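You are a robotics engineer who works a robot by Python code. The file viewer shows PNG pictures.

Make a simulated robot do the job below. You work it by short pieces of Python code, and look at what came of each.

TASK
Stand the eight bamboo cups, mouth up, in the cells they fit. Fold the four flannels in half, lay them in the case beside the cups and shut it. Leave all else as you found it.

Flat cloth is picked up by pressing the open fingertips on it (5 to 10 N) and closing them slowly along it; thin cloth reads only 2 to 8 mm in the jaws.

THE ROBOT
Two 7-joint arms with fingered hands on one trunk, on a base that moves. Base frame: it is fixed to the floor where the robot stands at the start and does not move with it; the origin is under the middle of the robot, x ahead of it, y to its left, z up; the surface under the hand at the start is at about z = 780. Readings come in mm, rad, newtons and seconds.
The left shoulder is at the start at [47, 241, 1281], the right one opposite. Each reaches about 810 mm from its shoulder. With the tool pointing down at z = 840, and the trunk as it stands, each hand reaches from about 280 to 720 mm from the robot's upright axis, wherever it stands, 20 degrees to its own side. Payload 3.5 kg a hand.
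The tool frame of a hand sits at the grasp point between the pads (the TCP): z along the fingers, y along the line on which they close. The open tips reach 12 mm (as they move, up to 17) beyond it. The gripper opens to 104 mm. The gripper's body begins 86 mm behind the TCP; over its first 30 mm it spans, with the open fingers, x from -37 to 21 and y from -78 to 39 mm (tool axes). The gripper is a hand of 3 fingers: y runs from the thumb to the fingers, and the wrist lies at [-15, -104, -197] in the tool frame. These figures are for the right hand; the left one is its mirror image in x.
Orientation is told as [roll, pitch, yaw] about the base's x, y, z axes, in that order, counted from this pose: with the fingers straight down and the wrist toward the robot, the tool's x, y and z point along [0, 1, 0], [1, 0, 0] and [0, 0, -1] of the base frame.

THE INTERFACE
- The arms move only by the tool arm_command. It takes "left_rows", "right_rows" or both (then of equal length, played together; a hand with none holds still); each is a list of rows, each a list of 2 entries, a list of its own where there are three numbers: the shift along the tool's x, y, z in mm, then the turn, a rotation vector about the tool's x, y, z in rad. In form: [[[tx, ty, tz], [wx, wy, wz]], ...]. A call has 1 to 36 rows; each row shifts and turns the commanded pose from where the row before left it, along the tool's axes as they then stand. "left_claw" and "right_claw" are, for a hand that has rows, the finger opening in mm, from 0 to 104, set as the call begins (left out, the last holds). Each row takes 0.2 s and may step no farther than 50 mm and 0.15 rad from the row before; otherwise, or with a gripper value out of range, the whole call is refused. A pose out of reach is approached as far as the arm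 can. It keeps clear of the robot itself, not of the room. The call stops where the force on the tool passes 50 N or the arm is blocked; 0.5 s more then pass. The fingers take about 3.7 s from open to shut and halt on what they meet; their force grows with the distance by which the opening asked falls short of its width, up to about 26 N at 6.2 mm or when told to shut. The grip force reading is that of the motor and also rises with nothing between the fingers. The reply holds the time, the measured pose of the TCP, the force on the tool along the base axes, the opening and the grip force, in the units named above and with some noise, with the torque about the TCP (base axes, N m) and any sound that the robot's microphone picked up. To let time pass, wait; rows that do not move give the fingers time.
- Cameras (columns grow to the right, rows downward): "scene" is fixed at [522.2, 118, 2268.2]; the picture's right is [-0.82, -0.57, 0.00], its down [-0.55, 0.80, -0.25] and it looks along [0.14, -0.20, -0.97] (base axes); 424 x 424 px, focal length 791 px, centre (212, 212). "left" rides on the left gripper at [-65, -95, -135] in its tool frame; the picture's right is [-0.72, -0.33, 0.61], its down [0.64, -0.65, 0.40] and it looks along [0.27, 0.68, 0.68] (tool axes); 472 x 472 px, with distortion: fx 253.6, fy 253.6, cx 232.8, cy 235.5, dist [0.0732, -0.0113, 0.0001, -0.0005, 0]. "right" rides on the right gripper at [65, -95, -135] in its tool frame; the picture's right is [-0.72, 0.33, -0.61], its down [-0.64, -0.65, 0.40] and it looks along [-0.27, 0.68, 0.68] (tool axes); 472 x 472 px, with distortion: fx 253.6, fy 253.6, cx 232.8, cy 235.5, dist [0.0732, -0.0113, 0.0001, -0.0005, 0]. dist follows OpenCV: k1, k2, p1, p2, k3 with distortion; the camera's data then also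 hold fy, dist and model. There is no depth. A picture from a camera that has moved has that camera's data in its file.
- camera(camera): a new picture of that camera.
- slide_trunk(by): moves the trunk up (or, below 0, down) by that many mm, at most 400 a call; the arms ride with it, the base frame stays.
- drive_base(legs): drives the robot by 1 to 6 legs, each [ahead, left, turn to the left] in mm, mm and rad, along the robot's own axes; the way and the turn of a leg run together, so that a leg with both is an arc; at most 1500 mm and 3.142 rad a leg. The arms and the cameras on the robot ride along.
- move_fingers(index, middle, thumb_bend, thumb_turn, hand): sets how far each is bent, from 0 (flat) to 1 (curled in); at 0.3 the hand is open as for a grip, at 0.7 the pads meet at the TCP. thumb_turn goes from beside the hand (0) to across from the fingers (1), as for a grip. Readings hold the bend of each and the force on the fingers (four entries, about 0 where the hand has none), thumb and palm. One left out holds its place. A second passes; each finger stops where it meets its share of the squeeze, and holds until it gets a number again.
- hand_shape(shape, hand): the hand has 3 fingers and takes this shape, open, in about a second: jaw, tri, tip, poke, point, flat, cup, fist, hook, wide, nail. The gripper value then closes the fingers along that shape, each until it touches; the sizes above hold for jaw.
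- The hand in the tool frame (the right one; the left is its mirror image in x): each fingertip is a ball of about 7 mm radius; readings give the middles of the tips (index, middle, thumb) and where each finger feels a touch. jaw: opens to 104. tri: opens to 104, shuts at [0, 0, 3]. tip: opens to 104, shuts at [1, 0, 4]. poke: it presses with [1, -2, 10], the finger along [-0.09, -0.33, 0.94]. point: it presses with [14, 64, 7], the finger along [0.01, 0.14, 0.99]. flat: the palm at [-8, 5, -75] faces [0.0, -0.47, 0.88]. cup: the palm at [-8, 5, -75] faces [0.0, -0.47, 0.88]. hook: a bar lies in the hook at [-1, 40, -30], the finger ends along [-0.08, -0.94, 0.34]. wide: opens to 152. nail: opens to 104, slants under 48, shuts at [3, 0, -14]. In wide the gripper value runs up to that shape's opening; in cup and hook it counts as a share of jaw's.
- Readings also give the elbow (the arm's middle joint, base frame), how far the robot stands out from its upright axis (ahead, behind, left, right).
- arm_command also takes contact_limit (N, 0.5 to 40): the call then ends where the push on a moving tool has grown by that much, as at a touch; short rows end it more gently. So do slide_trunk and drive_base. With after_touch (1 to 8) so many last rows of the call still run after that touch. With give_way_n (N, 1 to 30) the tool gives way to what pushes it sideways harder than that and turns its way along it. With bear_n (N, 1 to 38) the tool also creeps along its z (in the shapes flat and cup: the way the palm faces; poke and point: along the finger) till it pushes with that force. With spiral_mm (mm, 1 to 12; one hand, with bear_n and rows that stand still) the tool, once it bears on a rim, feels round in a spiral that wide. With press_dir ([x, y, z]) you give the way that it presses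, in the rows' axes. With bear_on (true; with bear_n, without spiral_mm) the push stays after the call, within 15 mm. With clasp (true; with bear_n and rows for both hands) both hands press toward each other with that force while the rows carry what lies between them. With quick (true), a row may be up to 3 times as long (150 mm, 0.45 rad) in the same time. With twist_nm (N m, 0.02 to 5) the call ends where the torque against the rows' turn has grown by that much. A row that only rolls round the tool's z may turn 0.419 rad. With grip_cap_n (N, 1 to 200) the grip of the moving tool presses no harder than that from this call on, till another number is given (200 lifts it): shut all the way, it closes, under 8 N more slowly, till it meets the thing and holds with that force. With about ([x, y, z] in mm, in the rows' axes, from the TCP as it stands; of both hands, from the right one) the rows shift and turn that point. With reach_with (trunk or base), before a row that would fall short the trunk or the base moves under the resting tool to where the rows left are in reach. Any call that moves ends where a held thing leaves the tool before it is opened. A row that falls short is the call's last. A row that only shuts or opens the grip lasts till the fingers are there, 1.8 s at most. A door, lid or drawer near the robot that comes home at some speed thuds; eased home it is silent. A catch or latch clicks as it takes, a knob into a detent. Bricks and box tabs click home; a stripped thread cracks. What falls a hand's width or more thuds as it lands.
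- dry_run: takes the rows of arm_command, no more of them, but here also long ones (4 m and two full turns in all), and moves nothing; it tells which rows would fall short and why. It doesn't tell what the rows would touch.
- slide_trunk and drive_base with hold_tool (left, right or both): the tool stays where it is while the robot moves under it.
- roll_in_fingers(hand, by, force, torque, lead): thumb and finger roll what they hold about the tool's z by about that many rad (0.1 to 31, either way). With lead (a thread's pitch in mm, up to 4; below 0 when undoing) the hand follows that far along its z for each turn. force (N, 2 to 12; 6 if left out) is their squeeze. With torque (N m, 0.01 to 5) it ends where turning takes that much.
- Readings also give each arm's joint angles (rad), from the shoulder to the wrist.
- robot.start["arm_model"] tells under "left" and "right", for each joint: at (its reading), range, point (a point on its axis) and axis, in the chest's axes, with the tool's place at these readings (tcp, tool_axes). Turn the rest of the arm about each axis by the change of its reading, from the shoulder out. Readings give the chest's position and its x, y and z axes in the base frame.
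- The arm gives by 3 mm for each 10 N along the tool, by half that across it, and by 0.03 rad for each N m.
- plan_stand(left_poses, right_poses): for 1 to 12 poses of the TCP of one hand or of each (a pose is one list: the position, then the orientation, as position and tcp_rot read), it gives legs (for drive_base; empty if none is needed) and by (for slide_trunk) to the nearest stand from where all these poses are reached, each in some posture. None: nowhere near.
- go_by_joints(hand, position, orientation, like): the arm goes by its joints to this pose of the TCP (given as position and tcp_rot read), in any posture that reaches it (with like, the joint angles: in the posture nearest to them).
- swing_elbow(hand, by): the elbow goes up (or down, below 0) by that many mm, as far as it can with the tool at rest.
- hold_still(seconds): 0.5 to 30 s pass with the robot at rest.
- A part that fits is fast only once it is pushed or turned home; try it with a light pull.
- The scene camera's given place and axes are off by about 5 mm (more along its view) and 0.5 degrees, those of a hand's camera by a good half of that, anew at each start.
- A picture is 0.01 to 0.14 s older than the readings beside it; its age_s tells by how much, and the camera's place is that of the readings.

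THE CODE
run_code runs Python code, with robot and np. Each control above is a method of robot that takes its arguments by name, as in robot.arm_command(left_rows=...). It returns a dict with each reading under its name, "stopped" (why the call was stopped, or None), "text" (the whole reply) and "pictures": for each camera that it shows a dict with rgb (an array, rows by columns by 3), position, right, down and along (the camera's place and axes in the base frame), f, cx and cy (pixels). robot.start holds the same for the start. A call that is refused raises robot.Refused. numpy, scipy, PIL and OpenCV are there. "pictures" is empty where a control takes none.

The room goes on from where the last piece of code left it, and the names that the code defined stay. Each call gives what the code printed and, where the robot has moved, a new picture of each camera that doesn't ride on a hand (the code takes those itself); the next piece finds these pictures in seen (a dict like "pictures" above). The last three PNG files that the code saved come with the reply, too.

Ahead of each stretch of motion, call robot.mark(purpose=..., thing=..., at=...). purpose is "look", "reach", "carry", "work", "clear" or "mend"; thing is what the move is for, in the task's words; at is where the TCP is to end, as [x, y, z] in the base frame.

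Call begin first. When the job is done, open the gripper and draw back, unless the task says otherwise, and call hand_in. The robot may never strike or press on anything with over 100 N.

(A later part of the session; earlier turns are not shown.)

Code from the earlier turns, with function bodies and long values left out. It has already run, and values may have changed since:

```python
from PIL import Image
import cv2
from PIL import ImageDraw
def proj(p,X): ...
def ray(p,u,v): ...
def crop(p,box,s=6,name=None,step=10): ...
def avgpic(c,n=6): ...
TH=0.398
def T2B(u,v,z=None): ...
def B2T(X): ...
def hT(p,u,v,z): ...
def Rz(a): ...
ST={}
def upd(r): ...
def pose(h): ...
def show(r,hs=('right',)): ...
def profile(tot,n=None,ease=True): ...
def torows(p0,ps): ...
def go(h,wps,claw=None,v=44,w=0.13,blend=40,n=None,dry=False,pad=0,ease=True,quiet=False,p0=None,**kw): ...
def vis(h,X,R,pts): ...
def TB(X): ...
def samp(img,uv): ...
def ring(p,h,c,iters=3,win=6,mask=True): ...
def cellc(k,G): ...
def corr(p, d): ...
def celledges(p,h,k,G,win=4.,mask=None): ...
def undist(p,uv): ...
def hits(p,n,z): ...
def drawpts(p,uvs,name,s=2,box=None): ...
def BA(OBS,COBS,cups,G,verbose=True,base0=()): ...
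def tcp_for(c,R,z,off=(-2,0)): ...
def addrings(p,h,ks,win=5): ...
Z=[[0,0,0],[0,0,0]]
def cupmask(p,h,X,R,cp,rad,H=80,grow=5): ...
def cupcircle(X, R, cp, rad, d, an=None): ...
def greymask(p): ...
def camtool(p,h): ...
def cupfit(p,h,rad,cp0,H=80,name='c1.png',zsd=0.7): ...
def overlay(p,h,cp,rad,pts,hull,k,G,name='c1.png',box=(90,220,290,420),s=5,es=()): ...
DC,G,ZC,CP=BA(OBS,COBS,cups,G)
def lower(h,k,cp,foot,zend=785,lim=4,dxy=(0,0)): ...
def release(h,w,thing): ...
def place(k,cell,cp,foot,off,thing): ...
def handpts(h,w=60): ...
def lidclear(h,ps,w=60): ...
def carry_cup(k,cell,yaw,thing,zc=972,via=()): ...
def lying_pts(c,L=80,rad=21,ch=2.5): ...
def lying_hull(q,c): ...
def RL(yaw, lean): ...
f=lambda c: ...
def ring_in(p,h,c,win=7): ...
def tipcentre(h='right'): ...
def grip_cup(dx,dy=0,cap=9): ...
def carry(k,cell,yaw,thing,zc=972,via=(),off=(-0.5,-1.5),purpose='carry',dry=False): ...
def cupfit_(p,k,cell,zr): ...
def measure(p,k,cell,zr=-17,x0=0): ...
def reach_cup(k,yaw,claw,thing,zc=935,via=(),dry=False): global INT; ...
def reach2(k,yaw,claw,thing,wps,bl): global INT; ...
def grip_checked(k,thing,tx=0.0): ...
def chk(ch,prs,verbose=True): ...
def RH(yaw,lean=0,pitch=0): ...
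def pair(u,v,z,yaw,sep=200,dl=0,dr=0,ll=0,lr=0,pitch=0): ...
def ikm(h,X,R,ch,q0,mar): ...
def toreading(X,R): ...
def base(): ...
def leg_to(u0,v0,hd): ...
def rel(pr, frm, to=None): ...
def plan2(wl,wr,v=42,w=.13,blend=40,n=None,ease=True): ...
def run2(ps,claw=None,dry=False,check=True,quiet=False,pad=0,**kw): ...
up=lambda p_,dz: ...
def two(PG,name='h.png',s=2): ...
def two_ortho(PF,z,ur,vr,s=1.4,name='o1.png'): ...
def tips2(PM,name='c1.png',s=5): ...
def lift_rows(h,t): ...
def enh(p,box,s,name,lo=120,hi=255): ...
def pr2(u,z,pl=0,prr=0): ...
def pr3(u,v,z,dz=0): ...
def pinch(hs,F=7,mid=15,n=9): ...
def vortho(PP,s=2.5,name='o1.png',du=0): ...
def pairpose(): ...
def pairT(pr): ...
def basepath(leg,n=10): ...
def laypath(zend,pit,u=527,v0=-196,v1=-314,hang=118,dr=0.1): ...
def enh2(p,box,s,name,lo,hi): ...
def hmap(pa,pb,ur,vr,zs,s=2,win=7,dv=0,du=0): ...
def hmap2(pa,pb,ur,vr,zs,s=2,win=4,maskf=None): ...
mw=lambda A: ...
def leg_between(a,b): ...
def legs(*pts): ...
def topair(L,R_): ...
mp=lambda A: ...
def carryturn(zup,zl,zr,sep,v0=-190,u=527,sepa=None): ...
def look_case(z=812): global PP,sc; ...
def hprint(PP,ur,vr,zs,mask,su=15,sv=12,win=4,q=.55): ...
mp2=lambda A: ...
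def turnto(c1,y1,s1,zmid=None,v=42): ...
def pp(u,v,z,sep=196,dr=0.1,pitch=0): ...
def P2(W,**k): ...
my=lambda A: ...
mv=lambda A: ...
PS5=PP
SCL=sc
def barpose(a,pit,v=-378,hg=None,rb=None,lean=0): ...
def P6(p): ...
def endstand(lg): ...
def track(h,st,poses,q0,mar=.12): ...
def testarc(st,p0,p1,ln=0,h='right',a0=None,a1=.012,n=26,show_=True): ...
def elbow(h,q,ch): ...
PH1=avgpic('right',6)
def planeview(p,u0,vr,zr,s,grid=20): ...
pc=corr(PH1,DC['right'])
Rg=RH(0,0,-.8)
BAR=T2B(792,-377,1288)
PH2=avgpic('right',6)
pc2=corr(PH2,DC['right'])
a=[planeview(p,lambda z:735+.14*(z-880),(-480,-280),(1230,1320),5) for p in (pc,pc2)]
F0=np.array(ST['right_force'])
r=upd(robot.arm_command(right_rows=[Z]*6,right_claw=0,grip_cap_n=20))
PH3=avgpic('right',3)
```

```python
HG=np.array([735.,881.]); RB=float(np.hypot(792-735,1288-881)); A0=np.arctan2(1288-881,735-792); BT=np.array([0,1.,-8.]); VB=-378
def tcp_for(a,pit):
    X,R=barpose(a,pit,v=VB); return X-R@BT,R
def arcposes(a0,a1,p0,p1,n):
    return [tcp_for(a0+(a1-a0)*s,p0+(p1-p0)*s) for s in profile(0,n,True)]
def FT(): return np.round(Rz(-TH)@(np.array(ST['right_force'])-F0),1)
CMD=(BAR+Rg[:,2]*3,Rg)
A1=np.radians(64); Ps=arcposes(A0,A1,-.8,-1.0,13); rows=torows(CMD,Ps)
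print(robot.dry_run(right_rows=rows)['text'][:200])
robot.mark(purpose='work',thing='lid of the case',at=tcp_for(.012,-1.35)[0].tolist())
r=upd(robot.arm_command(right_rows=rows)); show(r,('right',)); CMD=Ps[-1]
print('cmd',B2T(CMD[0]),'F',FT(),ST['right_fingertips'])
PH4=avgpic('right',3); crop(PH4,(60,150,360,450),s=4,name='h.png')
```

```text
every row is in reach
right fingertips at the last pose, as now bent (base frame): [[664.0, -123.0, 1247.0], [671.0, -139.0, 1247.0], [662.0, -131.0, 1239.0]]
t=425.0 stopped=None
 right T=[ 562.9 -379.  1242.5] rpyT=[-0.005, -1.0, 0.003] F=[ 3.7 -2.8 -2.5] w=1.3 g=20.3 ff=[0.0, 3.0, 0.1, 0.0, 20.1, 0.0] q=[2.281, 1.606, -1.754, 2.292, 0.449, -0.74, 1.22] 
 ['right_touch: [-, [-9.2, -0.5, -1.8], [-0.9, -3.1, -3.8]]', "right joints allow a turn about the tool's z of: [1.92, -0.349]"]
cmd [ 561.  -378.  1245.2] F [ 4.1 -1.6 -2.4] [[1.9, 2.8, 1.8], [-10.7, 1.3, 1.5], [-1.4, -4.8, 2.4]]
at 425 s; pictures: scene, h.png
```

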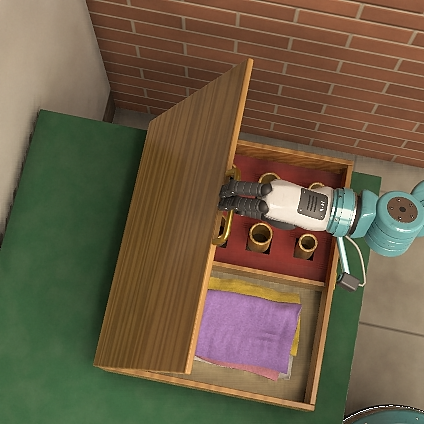

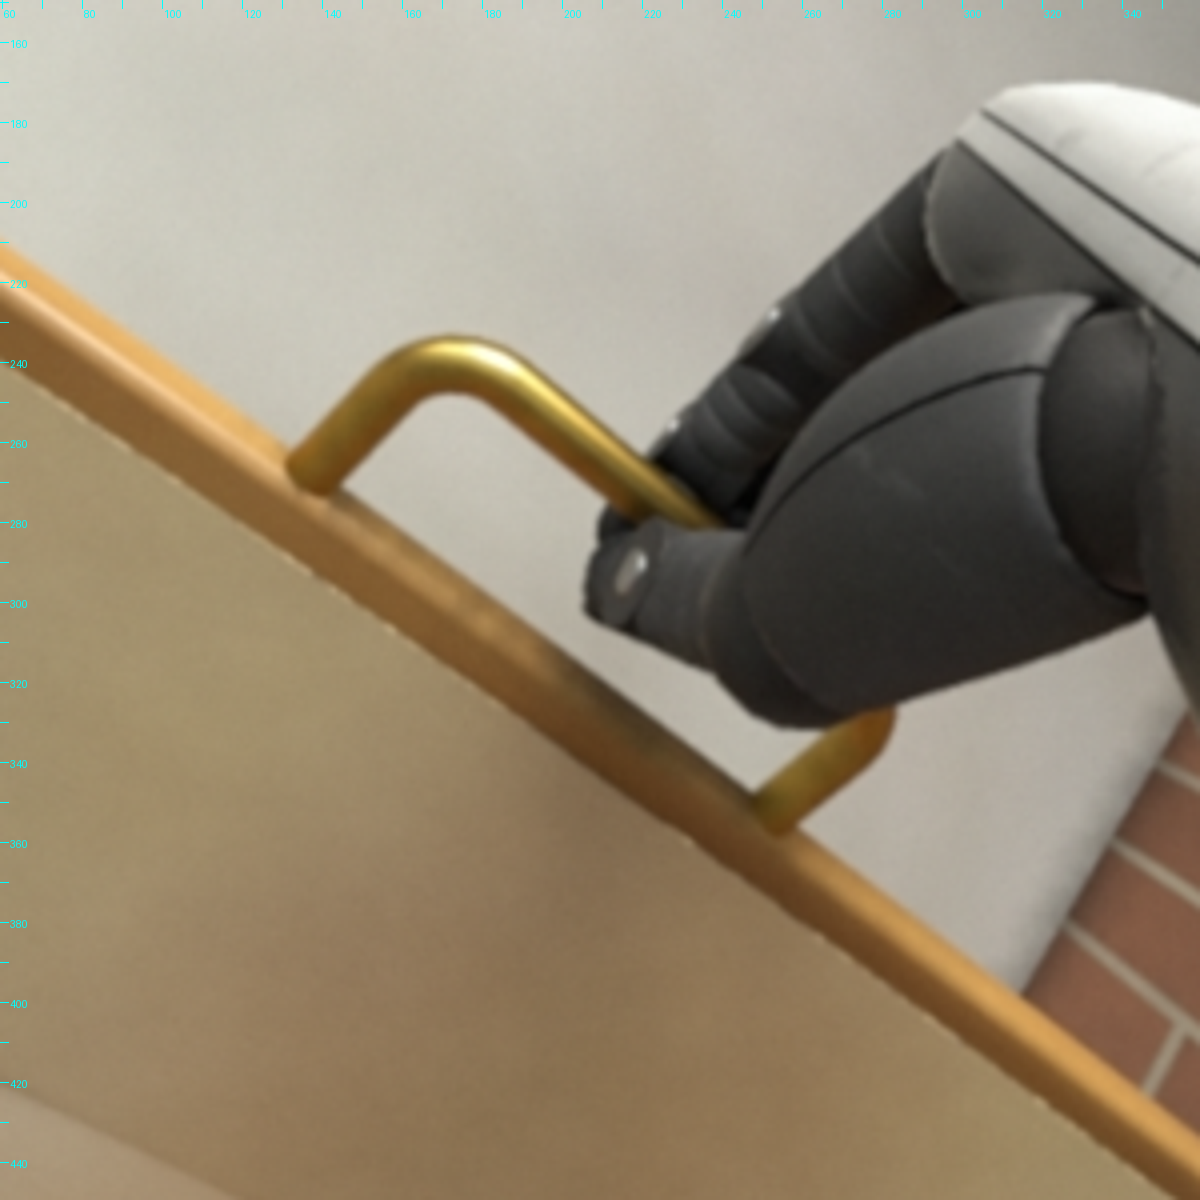

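```python
r=upd(robot.drive_base(legs=[[-205,0,0]],hold_tool='right')); show(r,('right',)); print(base(),'F',FT(),ST['right_fingertips'])
PH5=avgpic('right',3); crop(PH5,(60,150,360,450),s=4,name='h.png')
```

```text
t=429.8 stopped=None
 right T=[ 558.7 -379.1 1240.7] rpyT=[-0.007, -0.997, 0.005] F=[ 2.3 -3.4 -3.2] w=0.3 g=20.5 ff=[0.1, 4.5, 0.1, 0.0, 18.1, 0.1] q=[2.089, 0.998, -1.817, 1.442, 0.199, -0.426, 1.518] 
 ['right_touch: [-, [-8.0, 0.5, -1.3], [-0.7, -3.3, -4.0]]']
(np.float64(-180.49061324311012), np.float64(0.8176375272947851), 0.0020000000000000018) F [ 2.6 -1.6 -3.1] [[1.9, 2.8, 1.8], [-10.4, 1.6, 0.6], [0.2, -5.8, 2.2]]
at 430 s; pictures: scene, h.png
```

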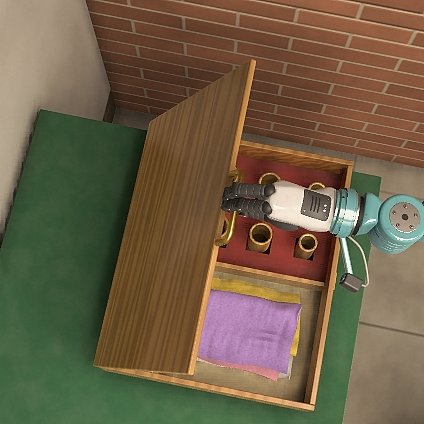

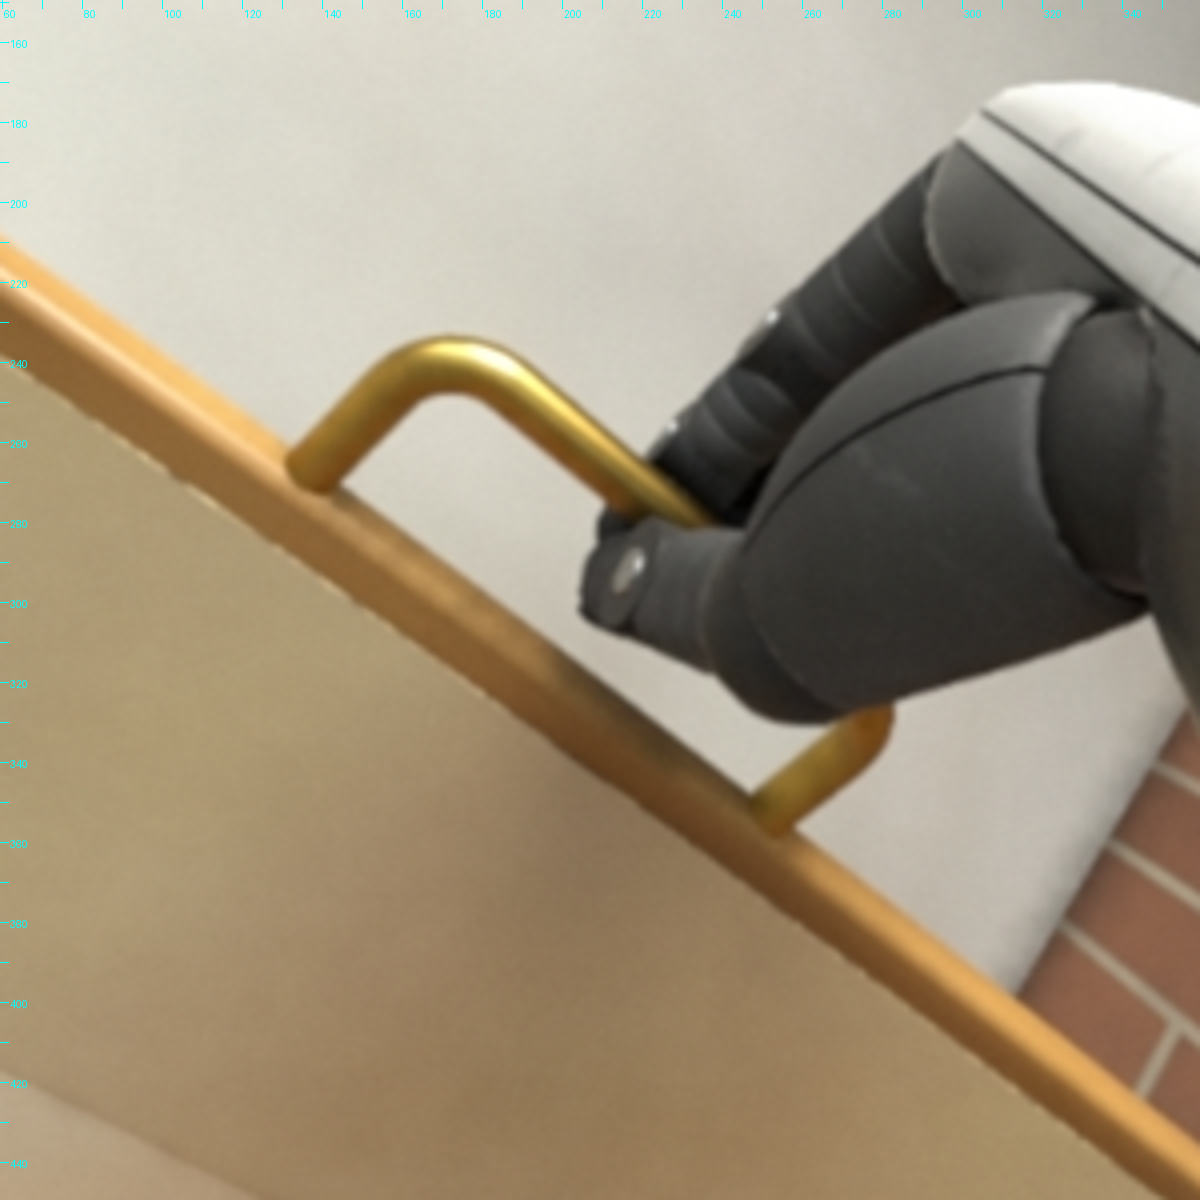

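```python
r=upd(robot.camera(camera='right')); X,R=pose('right'); print(B2T(X),base())
BT=np.array([0,1.,-10.]); HG=np.array([736.,881.])
bar=B2T(X+R@BT); RB=float(np.hypot(bar[0]-HG[0],bar[2]-HG[1])); a_now=np.arctan2(bar[2]-HG[1],HG[0]-bar[0]); print(bar,RB,np.degrees(a_now))
VB=-379
CMD=(X+Rz(TH)@np.array([-1.2,0.5,2.0]),R)
A2=np.radians(22); Ps=arcposes(a_now,A2,-1.0,-1.25,15); rows=torows(CMD,Ps)
d=robot.dry_run(right_rows=rows)['text']; print(d[:200])
if 'short' not in d:
    robot.mark(purpose='work',thing='lid of the case',at=tcp_for(.012,-1.35)[0].tolist())
    r=upd(robot.arm_command(right_rows=rows)); show(r,('right',)); CMD=Ps[-1]
    print('cmd',B2T(CMD[0]),'F',FT(),ST['right_fingertips'])
    PH6=avgpic('right',3); crop(PH6,(60,150,360,450),s=4,name='h.png')
```

```text
[ 558.7 -379.1 1240.7] (np.float64(-180.49061324311012), np.float64(0.8176375272947851), 0.0020000000000000018)
[ 550.9 -379.1 1247. ] 410.11877585897685 63.16957393417124
every row is in reach
right fingertips at the last pose, as now bent (base frame): [[486.0, -205.0, 1032.0], [489.0, -217.0, 1030.0], [484.0, -208.0, 1023.0]]
t=433.2 stopped=None
 right T=[ 366.  -379.1 1028. ] rpyT=[0.007, -1.251, -0.004] F=[ 2.7 -3.4 -0.6] w=0.0 g=19.9 ff=[1.2, 0.1, 0.1, 0.1, 0.1, 0.0] q=[1.395, 1.428, -1.887, 2.08, -1.152, -1.127, 2.416] 
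 ['right_touch: [[3.7, 7.7, -12.3], -, -]', "right joints allow a turn about the tool's z of: [2.618, -1.222]"]
cmd [ 364.9 -379.  1030.5] F [ 2.9 -1.8 -0.5] [[3.3, 3.8, 3.3], [-10.3, 0.8, 1.4], [-1.6, -3.4, 2.2]]
at 433 s; pictures: scene, h.png
```

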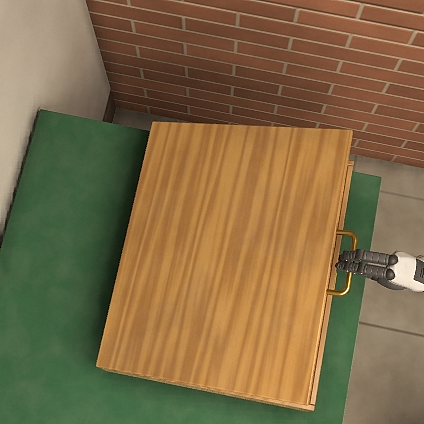

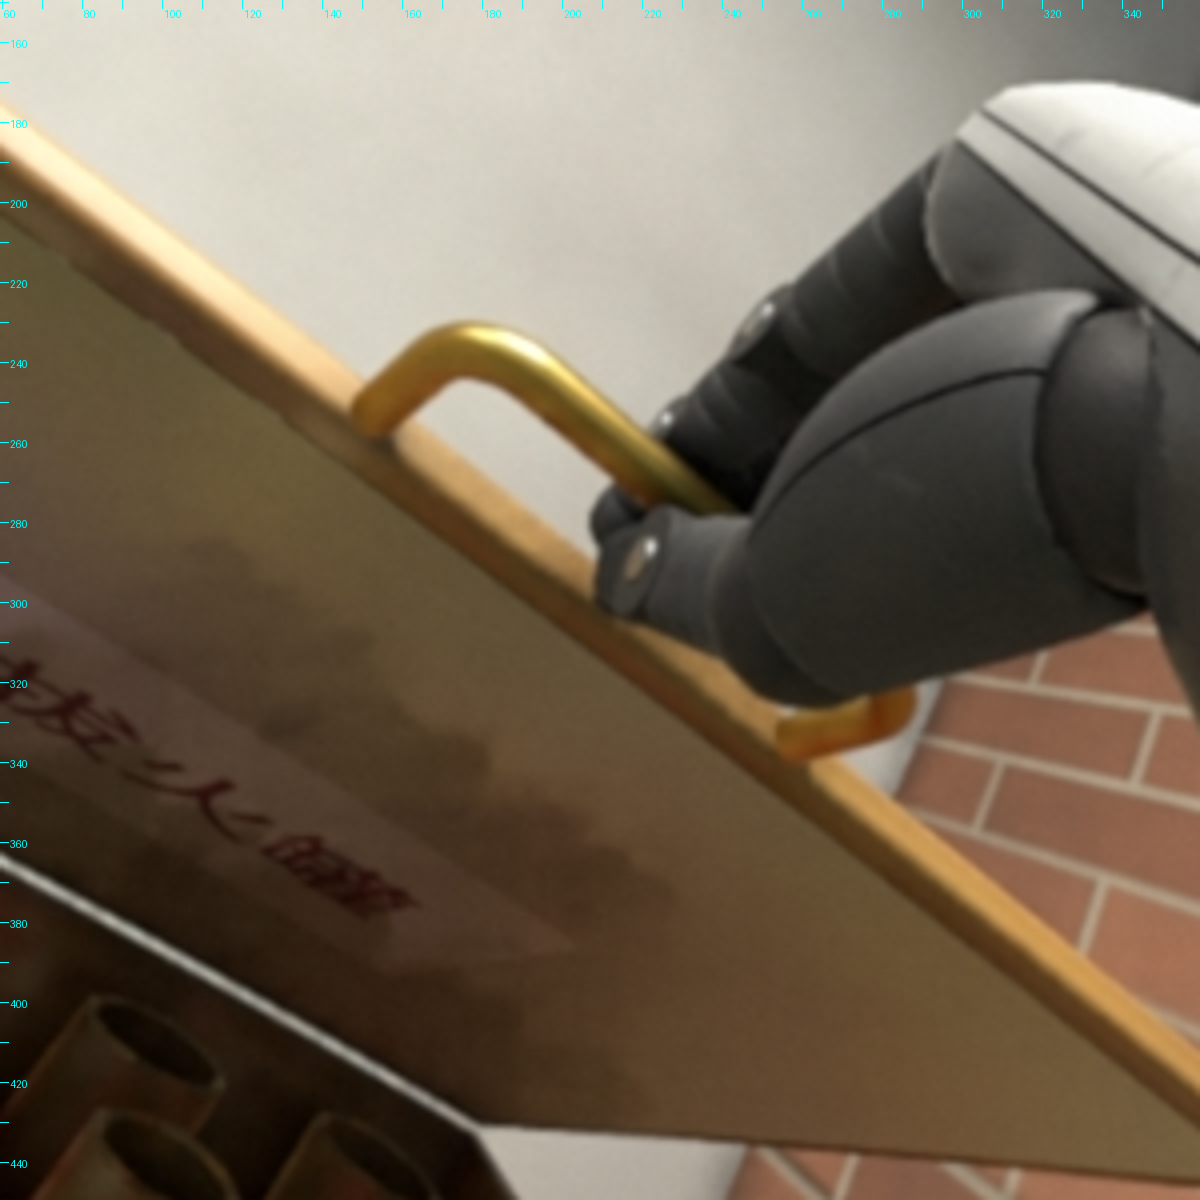

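```python
Ps=arcposes(A2,0.062,-1.25,-1.33,9); rows=torows(CMD,Ps)
Pe=[tcp_for(a,-1.33) for a in np.linspace(0.062,-0.012,11)[1:]]
d=robot.dry_run(right_rows=torows(CMD,Ps+Pe))['text']; print(d[:200])
if 'short' not in d:
    r=upd(robot.arm_command(right_rows=rows)); show(r,('right',)); CMD=Ps[-1]
    print('cmd',B2T(CMD[0]),'F',FT()); F1=np.array(ST['right_force'])
    r=upd(robot.arm_command(right_rows=torows(CMD,Pe),contact_limit=6)); show(r,('right',))
    print('dF',np.round(Rz(-TH)@(np.array(ST['right_force'])-F1),1),ST['right_fingertips'])
    PH7=avgpic('right',4); Image.fromarray(PH7['rgb']).resize((1180,1180),Image.LANCZOS).save('h.png')
```

```text
every row is in reach
right fingertips at the last pose, as now bent (base frame): [[459.0, -215.0, 875.0], [463.0, -228.0, 872.0], [459.0, -221.0, 868.0]]
t=435.3 stopped=None
 right T=[ 337.7 -379.1  900.9] rpyT=[-0.002, -1.332, 0.005] F=[ 1.8 -5.7 -0.3] w=0.0 g=20.4 ff=[1.4, 0.0, 0.1, 0.0, 0.0, 0.0] q=[1.103, 1.148, -2.012, 1.716, -1.353, -1.541, 2.62] 
 ['right_touch: [[4.3, 7.3, -11.7], -, -]', "right joints allow a turn about the tool's z of: [4.014, -1.92]"]
cmd [ 336.1 -379.   903.1] F [ 1.2 -3.6 -0.2]
t=438.0 stopped=stopped in row 10 (right hand): the force on the tool changed by as much as was asked; the commanded pose now lies on the row's line, as far along as the tool got
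 right T=[ 337.1 -379.1  876.1] rpyT=[-0.0, -1.332, 0.003] F=[ 1.8 -4.6  1.3] w=0.0 g=19.6 ff=[2.8, 0.1, 0.0, 0.0, 0.0, 0.0] q=[1.044, 1.086, -2.002, 1.616, -1.353, -1.58, 2.66] 
 ['right_touch: [[4.3, 9.0, -12.1], -, -]', "right joints allow a turn about the tool's z of: [4.189, -2.269]", "stopped in row 10 (right hand): the force on the tool changed by as much as was asked; the commanded pose now lies on the row's line, as far along as the tool got"]
dF [0.4 1.  1.6] [[3.1, 5.6, 3.9], [-11.2, 2.5, 1.6], [-1.0, -0.4, 0.6]]
at 438 s; pictures: scene, h.png
```

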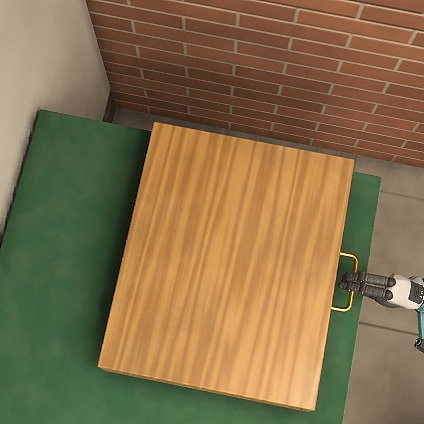

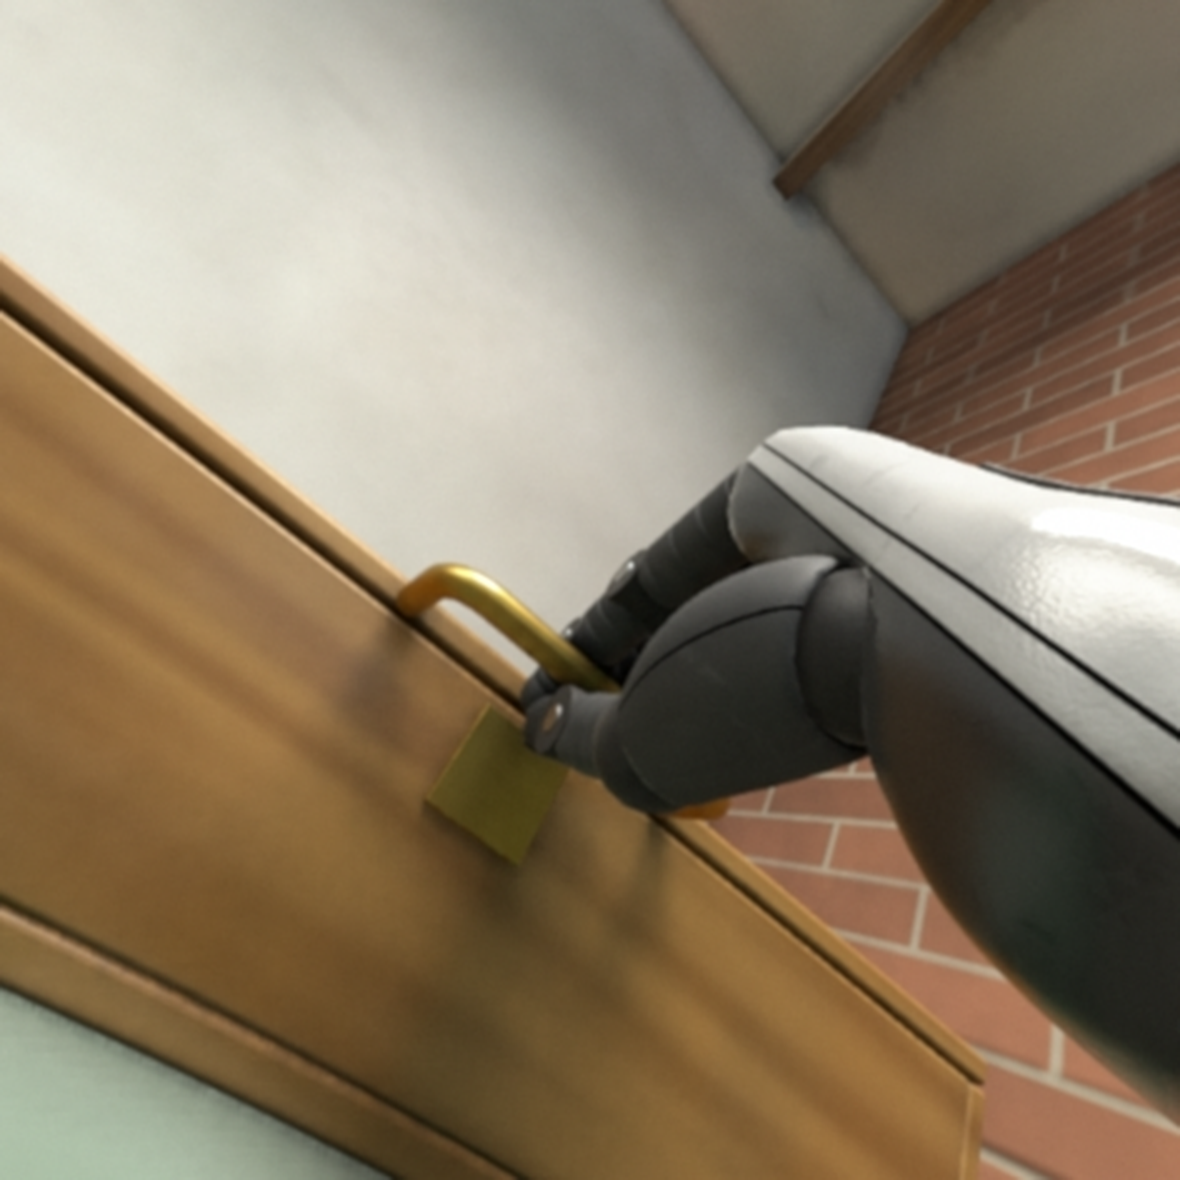

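```python
PH7=avgpic('right',10); pc=corr(PH7,DC['right']); print(B2T(pc['position']))
planeview(pc,lambda z:354+0*z,(-620,-140),(770,910),3,grid=20).save('c1.png')
planeview(pc,lambda z:354+0*z,(-340,-220),(850,910),11,grid=10).save('c2.png')
print(r['text'])
```

```text
[ 184.5 -318.2  819.9]
time_s: 438.0
left_position: [179.8, 161.6, 930.0]
left_tcp_rot: [-0.003, -0.005, 0.4]
left_force: [0.6, 0.0, 0.0]
left_moment: [0.01, 0.1, 0.02]
left_gripper_width: 49.6
left_grip_force: 0.0
left_shape: jaw
left_bend: [0.51, 0.51, 0.51, 1.0]
left_finger forces: [0.0, 0.1, 0.1, 0.1, 0.1, 0.0]
left_fingertips: [[-6.4, 32.6, 4.2], [11.1, 31.9, 4.3], [1.0, -32.6, 2.8]]
left_joint angles: [1.304, 0.536, -1.349, 2.367, 0.635, -1.88, 1.564]
left_elbow: [-8.0, 394.0, 1065.0]
right_position: [457.7, -218.8, 876.1]
right_tcp_rot: [0.0, -1.332, 0.401]
right_force: [1.8, -4.6, 1.3]
right_moment: [-0.21, -0.07, 0.66]
right_gripper_width: 0.0
right_grip_force: 19.6
right_shape: jaw
right_bend: [0.7, 0.72, 0.71, 1.0]
right_finger forces: [2.8, 0.1, 0.0, 0.0, 0.0, 0.0]
right_fingertips: [[3.1, 5.6, 3.9], [-11.2, 2.5, 1.6], [-1.0, -0.4, 0.6]]
right_touch: [[4.3, 9.0, -12.1], -, -]
right_joint angles: [1.044, 1.086, -2.002, 1.616, -1.353, -1.58, 2.66]
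right_elbow: [207.0, -455.0, 1058.0]
right joints allow a turn about the tool's z of: [4.189, -2.269]
trunk travel left (down, up): [-268.0, 486.0]
robot x, y, heading: [-166.7, -69.2, 0.4]
stands out: [530.0, 240.0, 440.0, 560.0]
chest position: [-114.3, -52.9, 1173.9]
chest axes: [[0.9099, 0.3849, -0.1545], [-0.3896, 0.921, -0.0001], [0.1422, 0.0603, 0.988]]
stopped in row 10 (right hand): the force on the tool changed by as much as was asked; the commanded pose now lies on the row's line, as far along as the tool got
at 438 s; pictures: c1.png, c2.png
```

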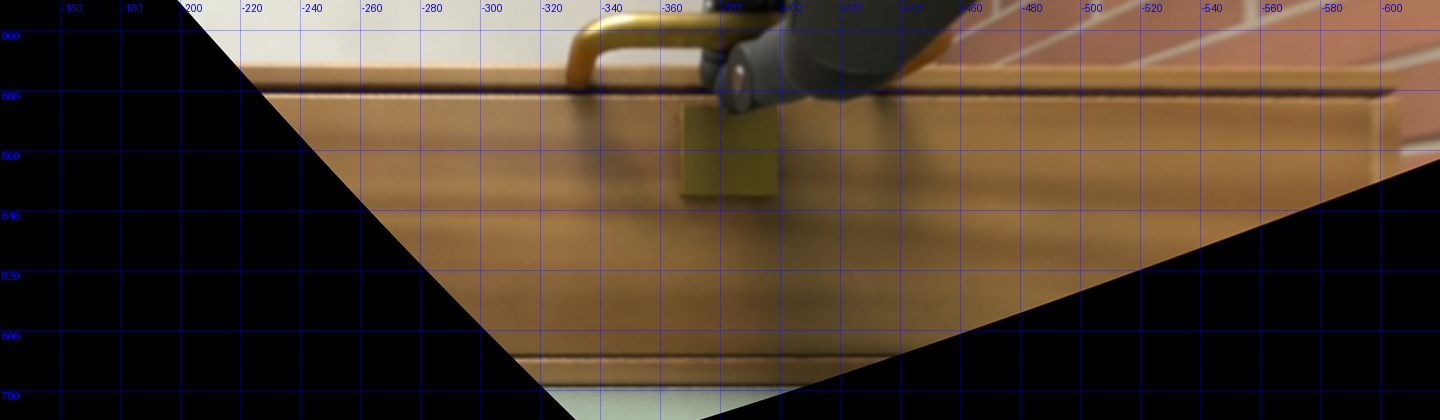

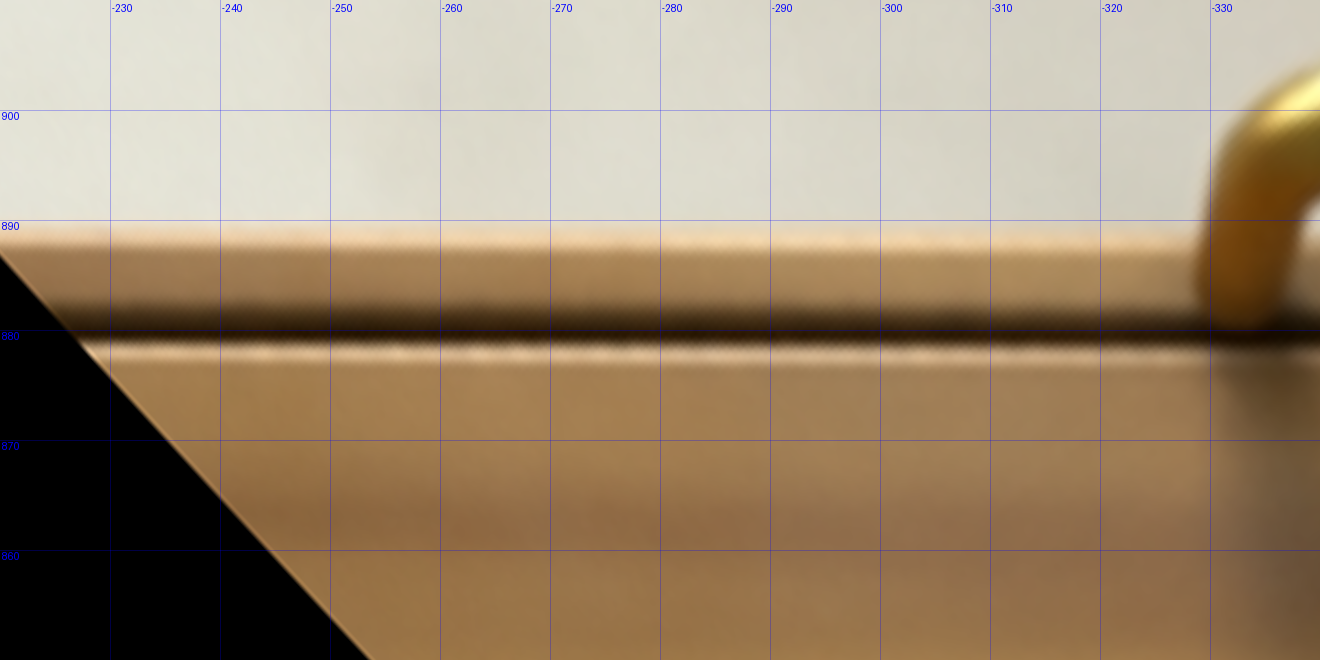

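```python
X,R=pose('right'); F1=np.array(ST['right_force'])
dn=[float(x) for x in R.T@np.array([0,0,-2.])]
r=upd(robot.arm_command(right_rows=[[dn,[0,0,0]]]*6,contact_limit=13)); show(r,('right',))
print('dF',np.round(Rz(-TH)@(np.array(ST['right_force'])-F1),1),ST['right_fingertips'])
PH8=avgpic('right',10); pc=corr(PH8,DC['right'])
planeview(pc,lambda z:354+0*z,(-340,-220),(850,910),11,grid=10).save('c2.png')
```

```text
t=439.9 stopped=stopped in row 6 (right hand): the force on the tool changed by as much as was asked; the commanded pose now lies on the row's line, as far along as the tool got
 right T=[ 337.8 -380.3  872.9] rpyT=[0.007, -1.332, -0.005] F=[ 2.8 -4.7  4.1] w=0.0 g=3.0 ff=[5.2, 0.0, 0.1, 0.0, 0.1, 0.0] q=[1.031, 1.079, -1.991, 1.6, -1.353, -1.578, 2.667] 
 ['right_touch: [[7.6, 12.3, -13.0], -, -]', "right joints allow a turn about the tool's z of: [4.189, -3.665]", "stopped in row 6 (right hand): the force on the tool changed by as much as was asked; the commanded pose now lies on the row's line, as far along as the tool got"]
dF [ 0.9 -0.5  2.8] [[5.9, 8.9, 4.9], [-12.4, 4.7, 4.6], [-0.3, -4.4, 1.1]]
at 440 s; pictures: scene, c2.png
```

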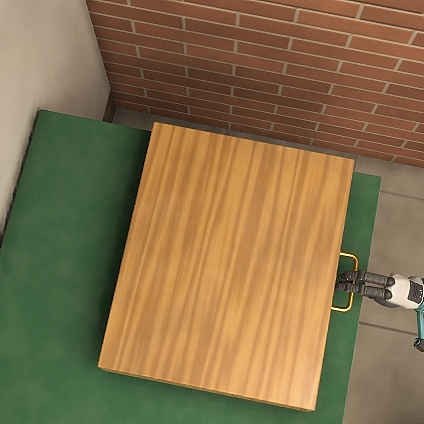

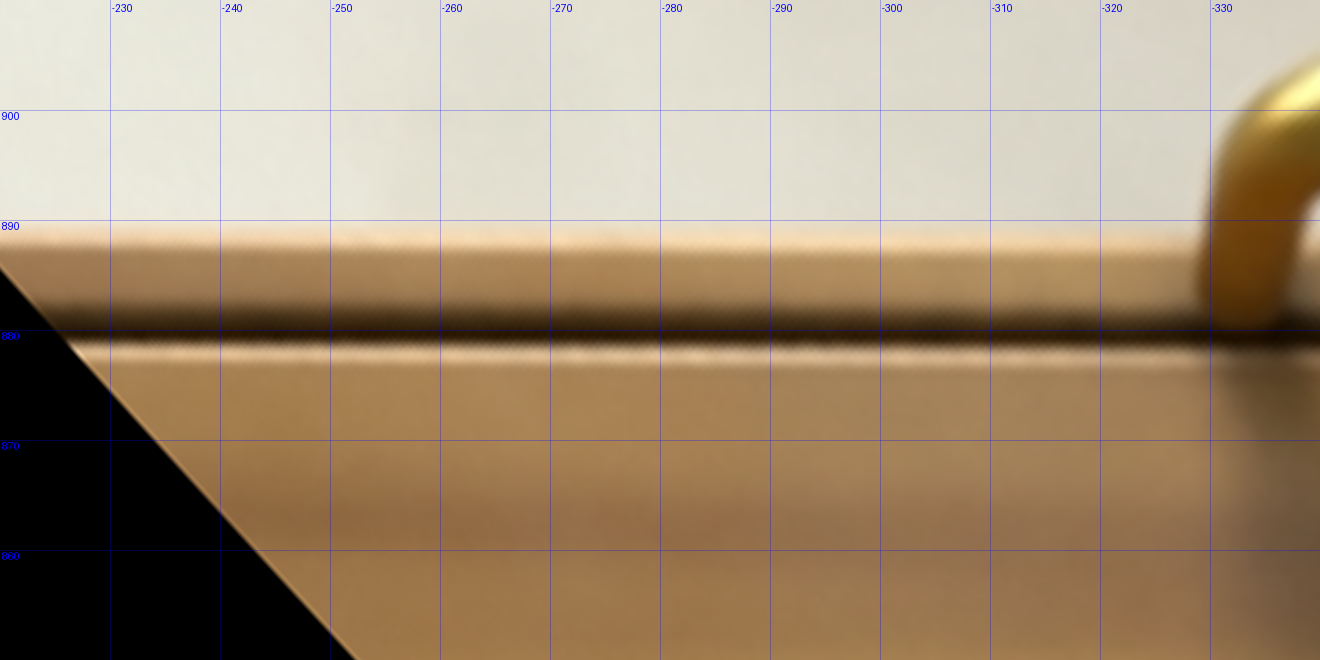

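```python
X,R=pose('right')
robot.mark(purpose='clear',thing='lid of the case',at=T2B(215,-350,935).tolist())
P1_=(X+Rz(TH)@np.array([-5,0,8.]),R)
rows=torows((X,R),[(X+(P1_[0]-X)*t,R) for t in (.35,.7,1)])+[Z]*2
r=upd(robot.arm_command(right_rows=rows,right_claw=44,grip_cap_n=200)); show(r,('right',)); print(ST['right_fingertips'])
if ST['right_gripper_width']>30:
    X,R=pose('right')
    r=go('right',[(X-R[:,2]*55,R),(T2B(215,-350,935),RH(0,0,-1.1))],v=28,blend=25,claw=70)
PH9=avgpic('right',8); Image.fromarray(PH9['rgb']).resize((1180,1180),Image.LANCZOS).save('h.png')
pc=corr(PH9,DC['right']); planeview(pc,lambda z:354+0*z,(-620,-140),(770,910),3,grid=20).save('c1.png')
```

```text
t=441.1 stopped=None
 right T=[ 331.5 -379.6  879.3] rpyT=[-0.002, -1.332, 0.003] F=[ 0.  -4.6 -0.6] w=41.7 g=0.1 ff=[0.0, 0.0, 0.0, 0.0, 0.0, 0.0] q=[1.035, 1.105, -1.993, 1.644, -1.365, -1.58, 2.648] 
 ['left_mean force: [-0.02, 0.18, -0.12]', 'right_mean force: [-0.05, -4.66, -0.75]', "right joints allow a turn about the tool's z of: [4.189, -2.269]"]
[[5.3, 29.1, 3.7], [-11.1, 29.1, 3.9], [-0.1, -29.7, 2.8]]
t=443.0 stopped=None
 right T=[ 214.  -350.   935.5] rpyT=[-0.0, -1.105, -0.002] F=[ 0.6 -3.9 -0.8] w=71.8 g=0.0 ff=[0.0, 0.1, 0.0, 0.1, 0.0, 0.0] q=[0.984, 1.513, -2.032, 2.32, -1.415, -1.461, 2.335] 
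 ["right joints allow a turn about the tool's z of: [1.047, -2.793]"]
at 443 s; pictures: scene, h.png, c1.png
```

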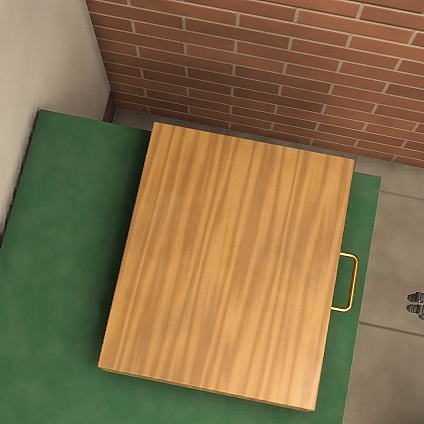

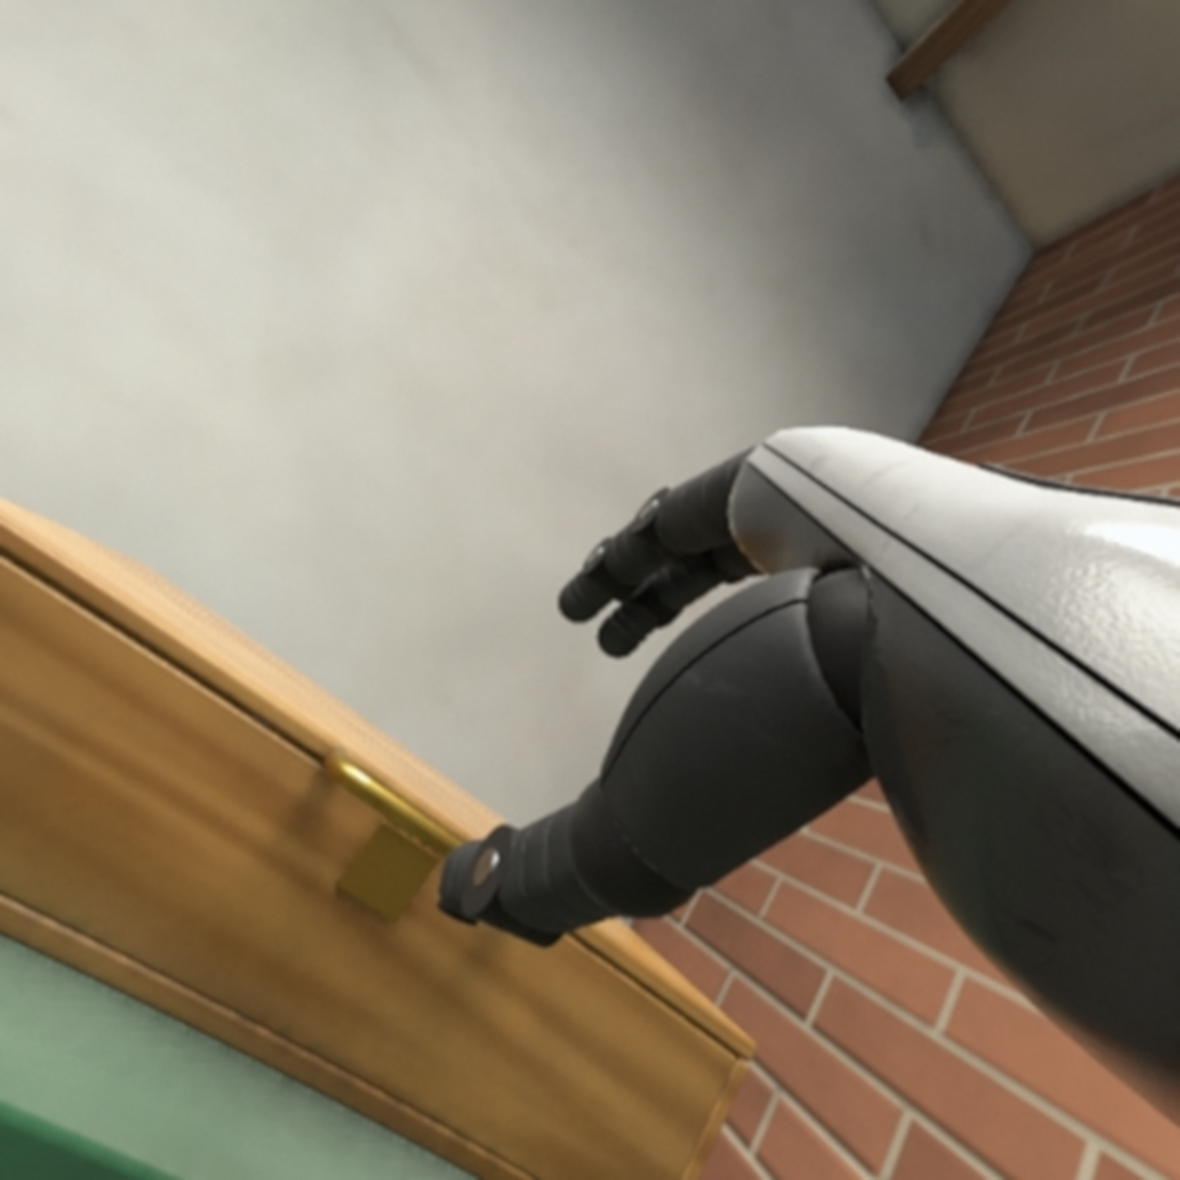

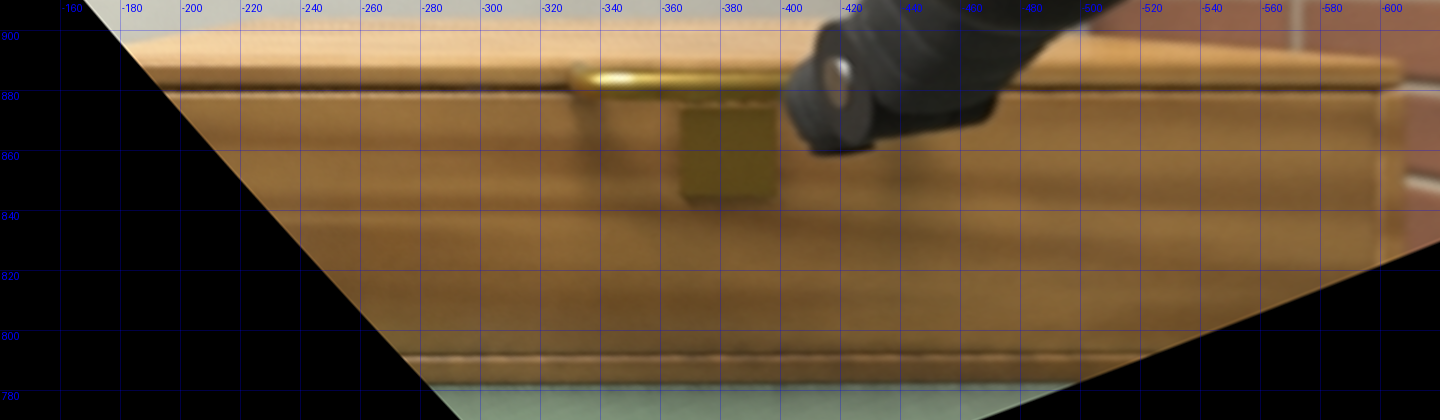

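Request:
hand_in()

```text
Handed in.
```

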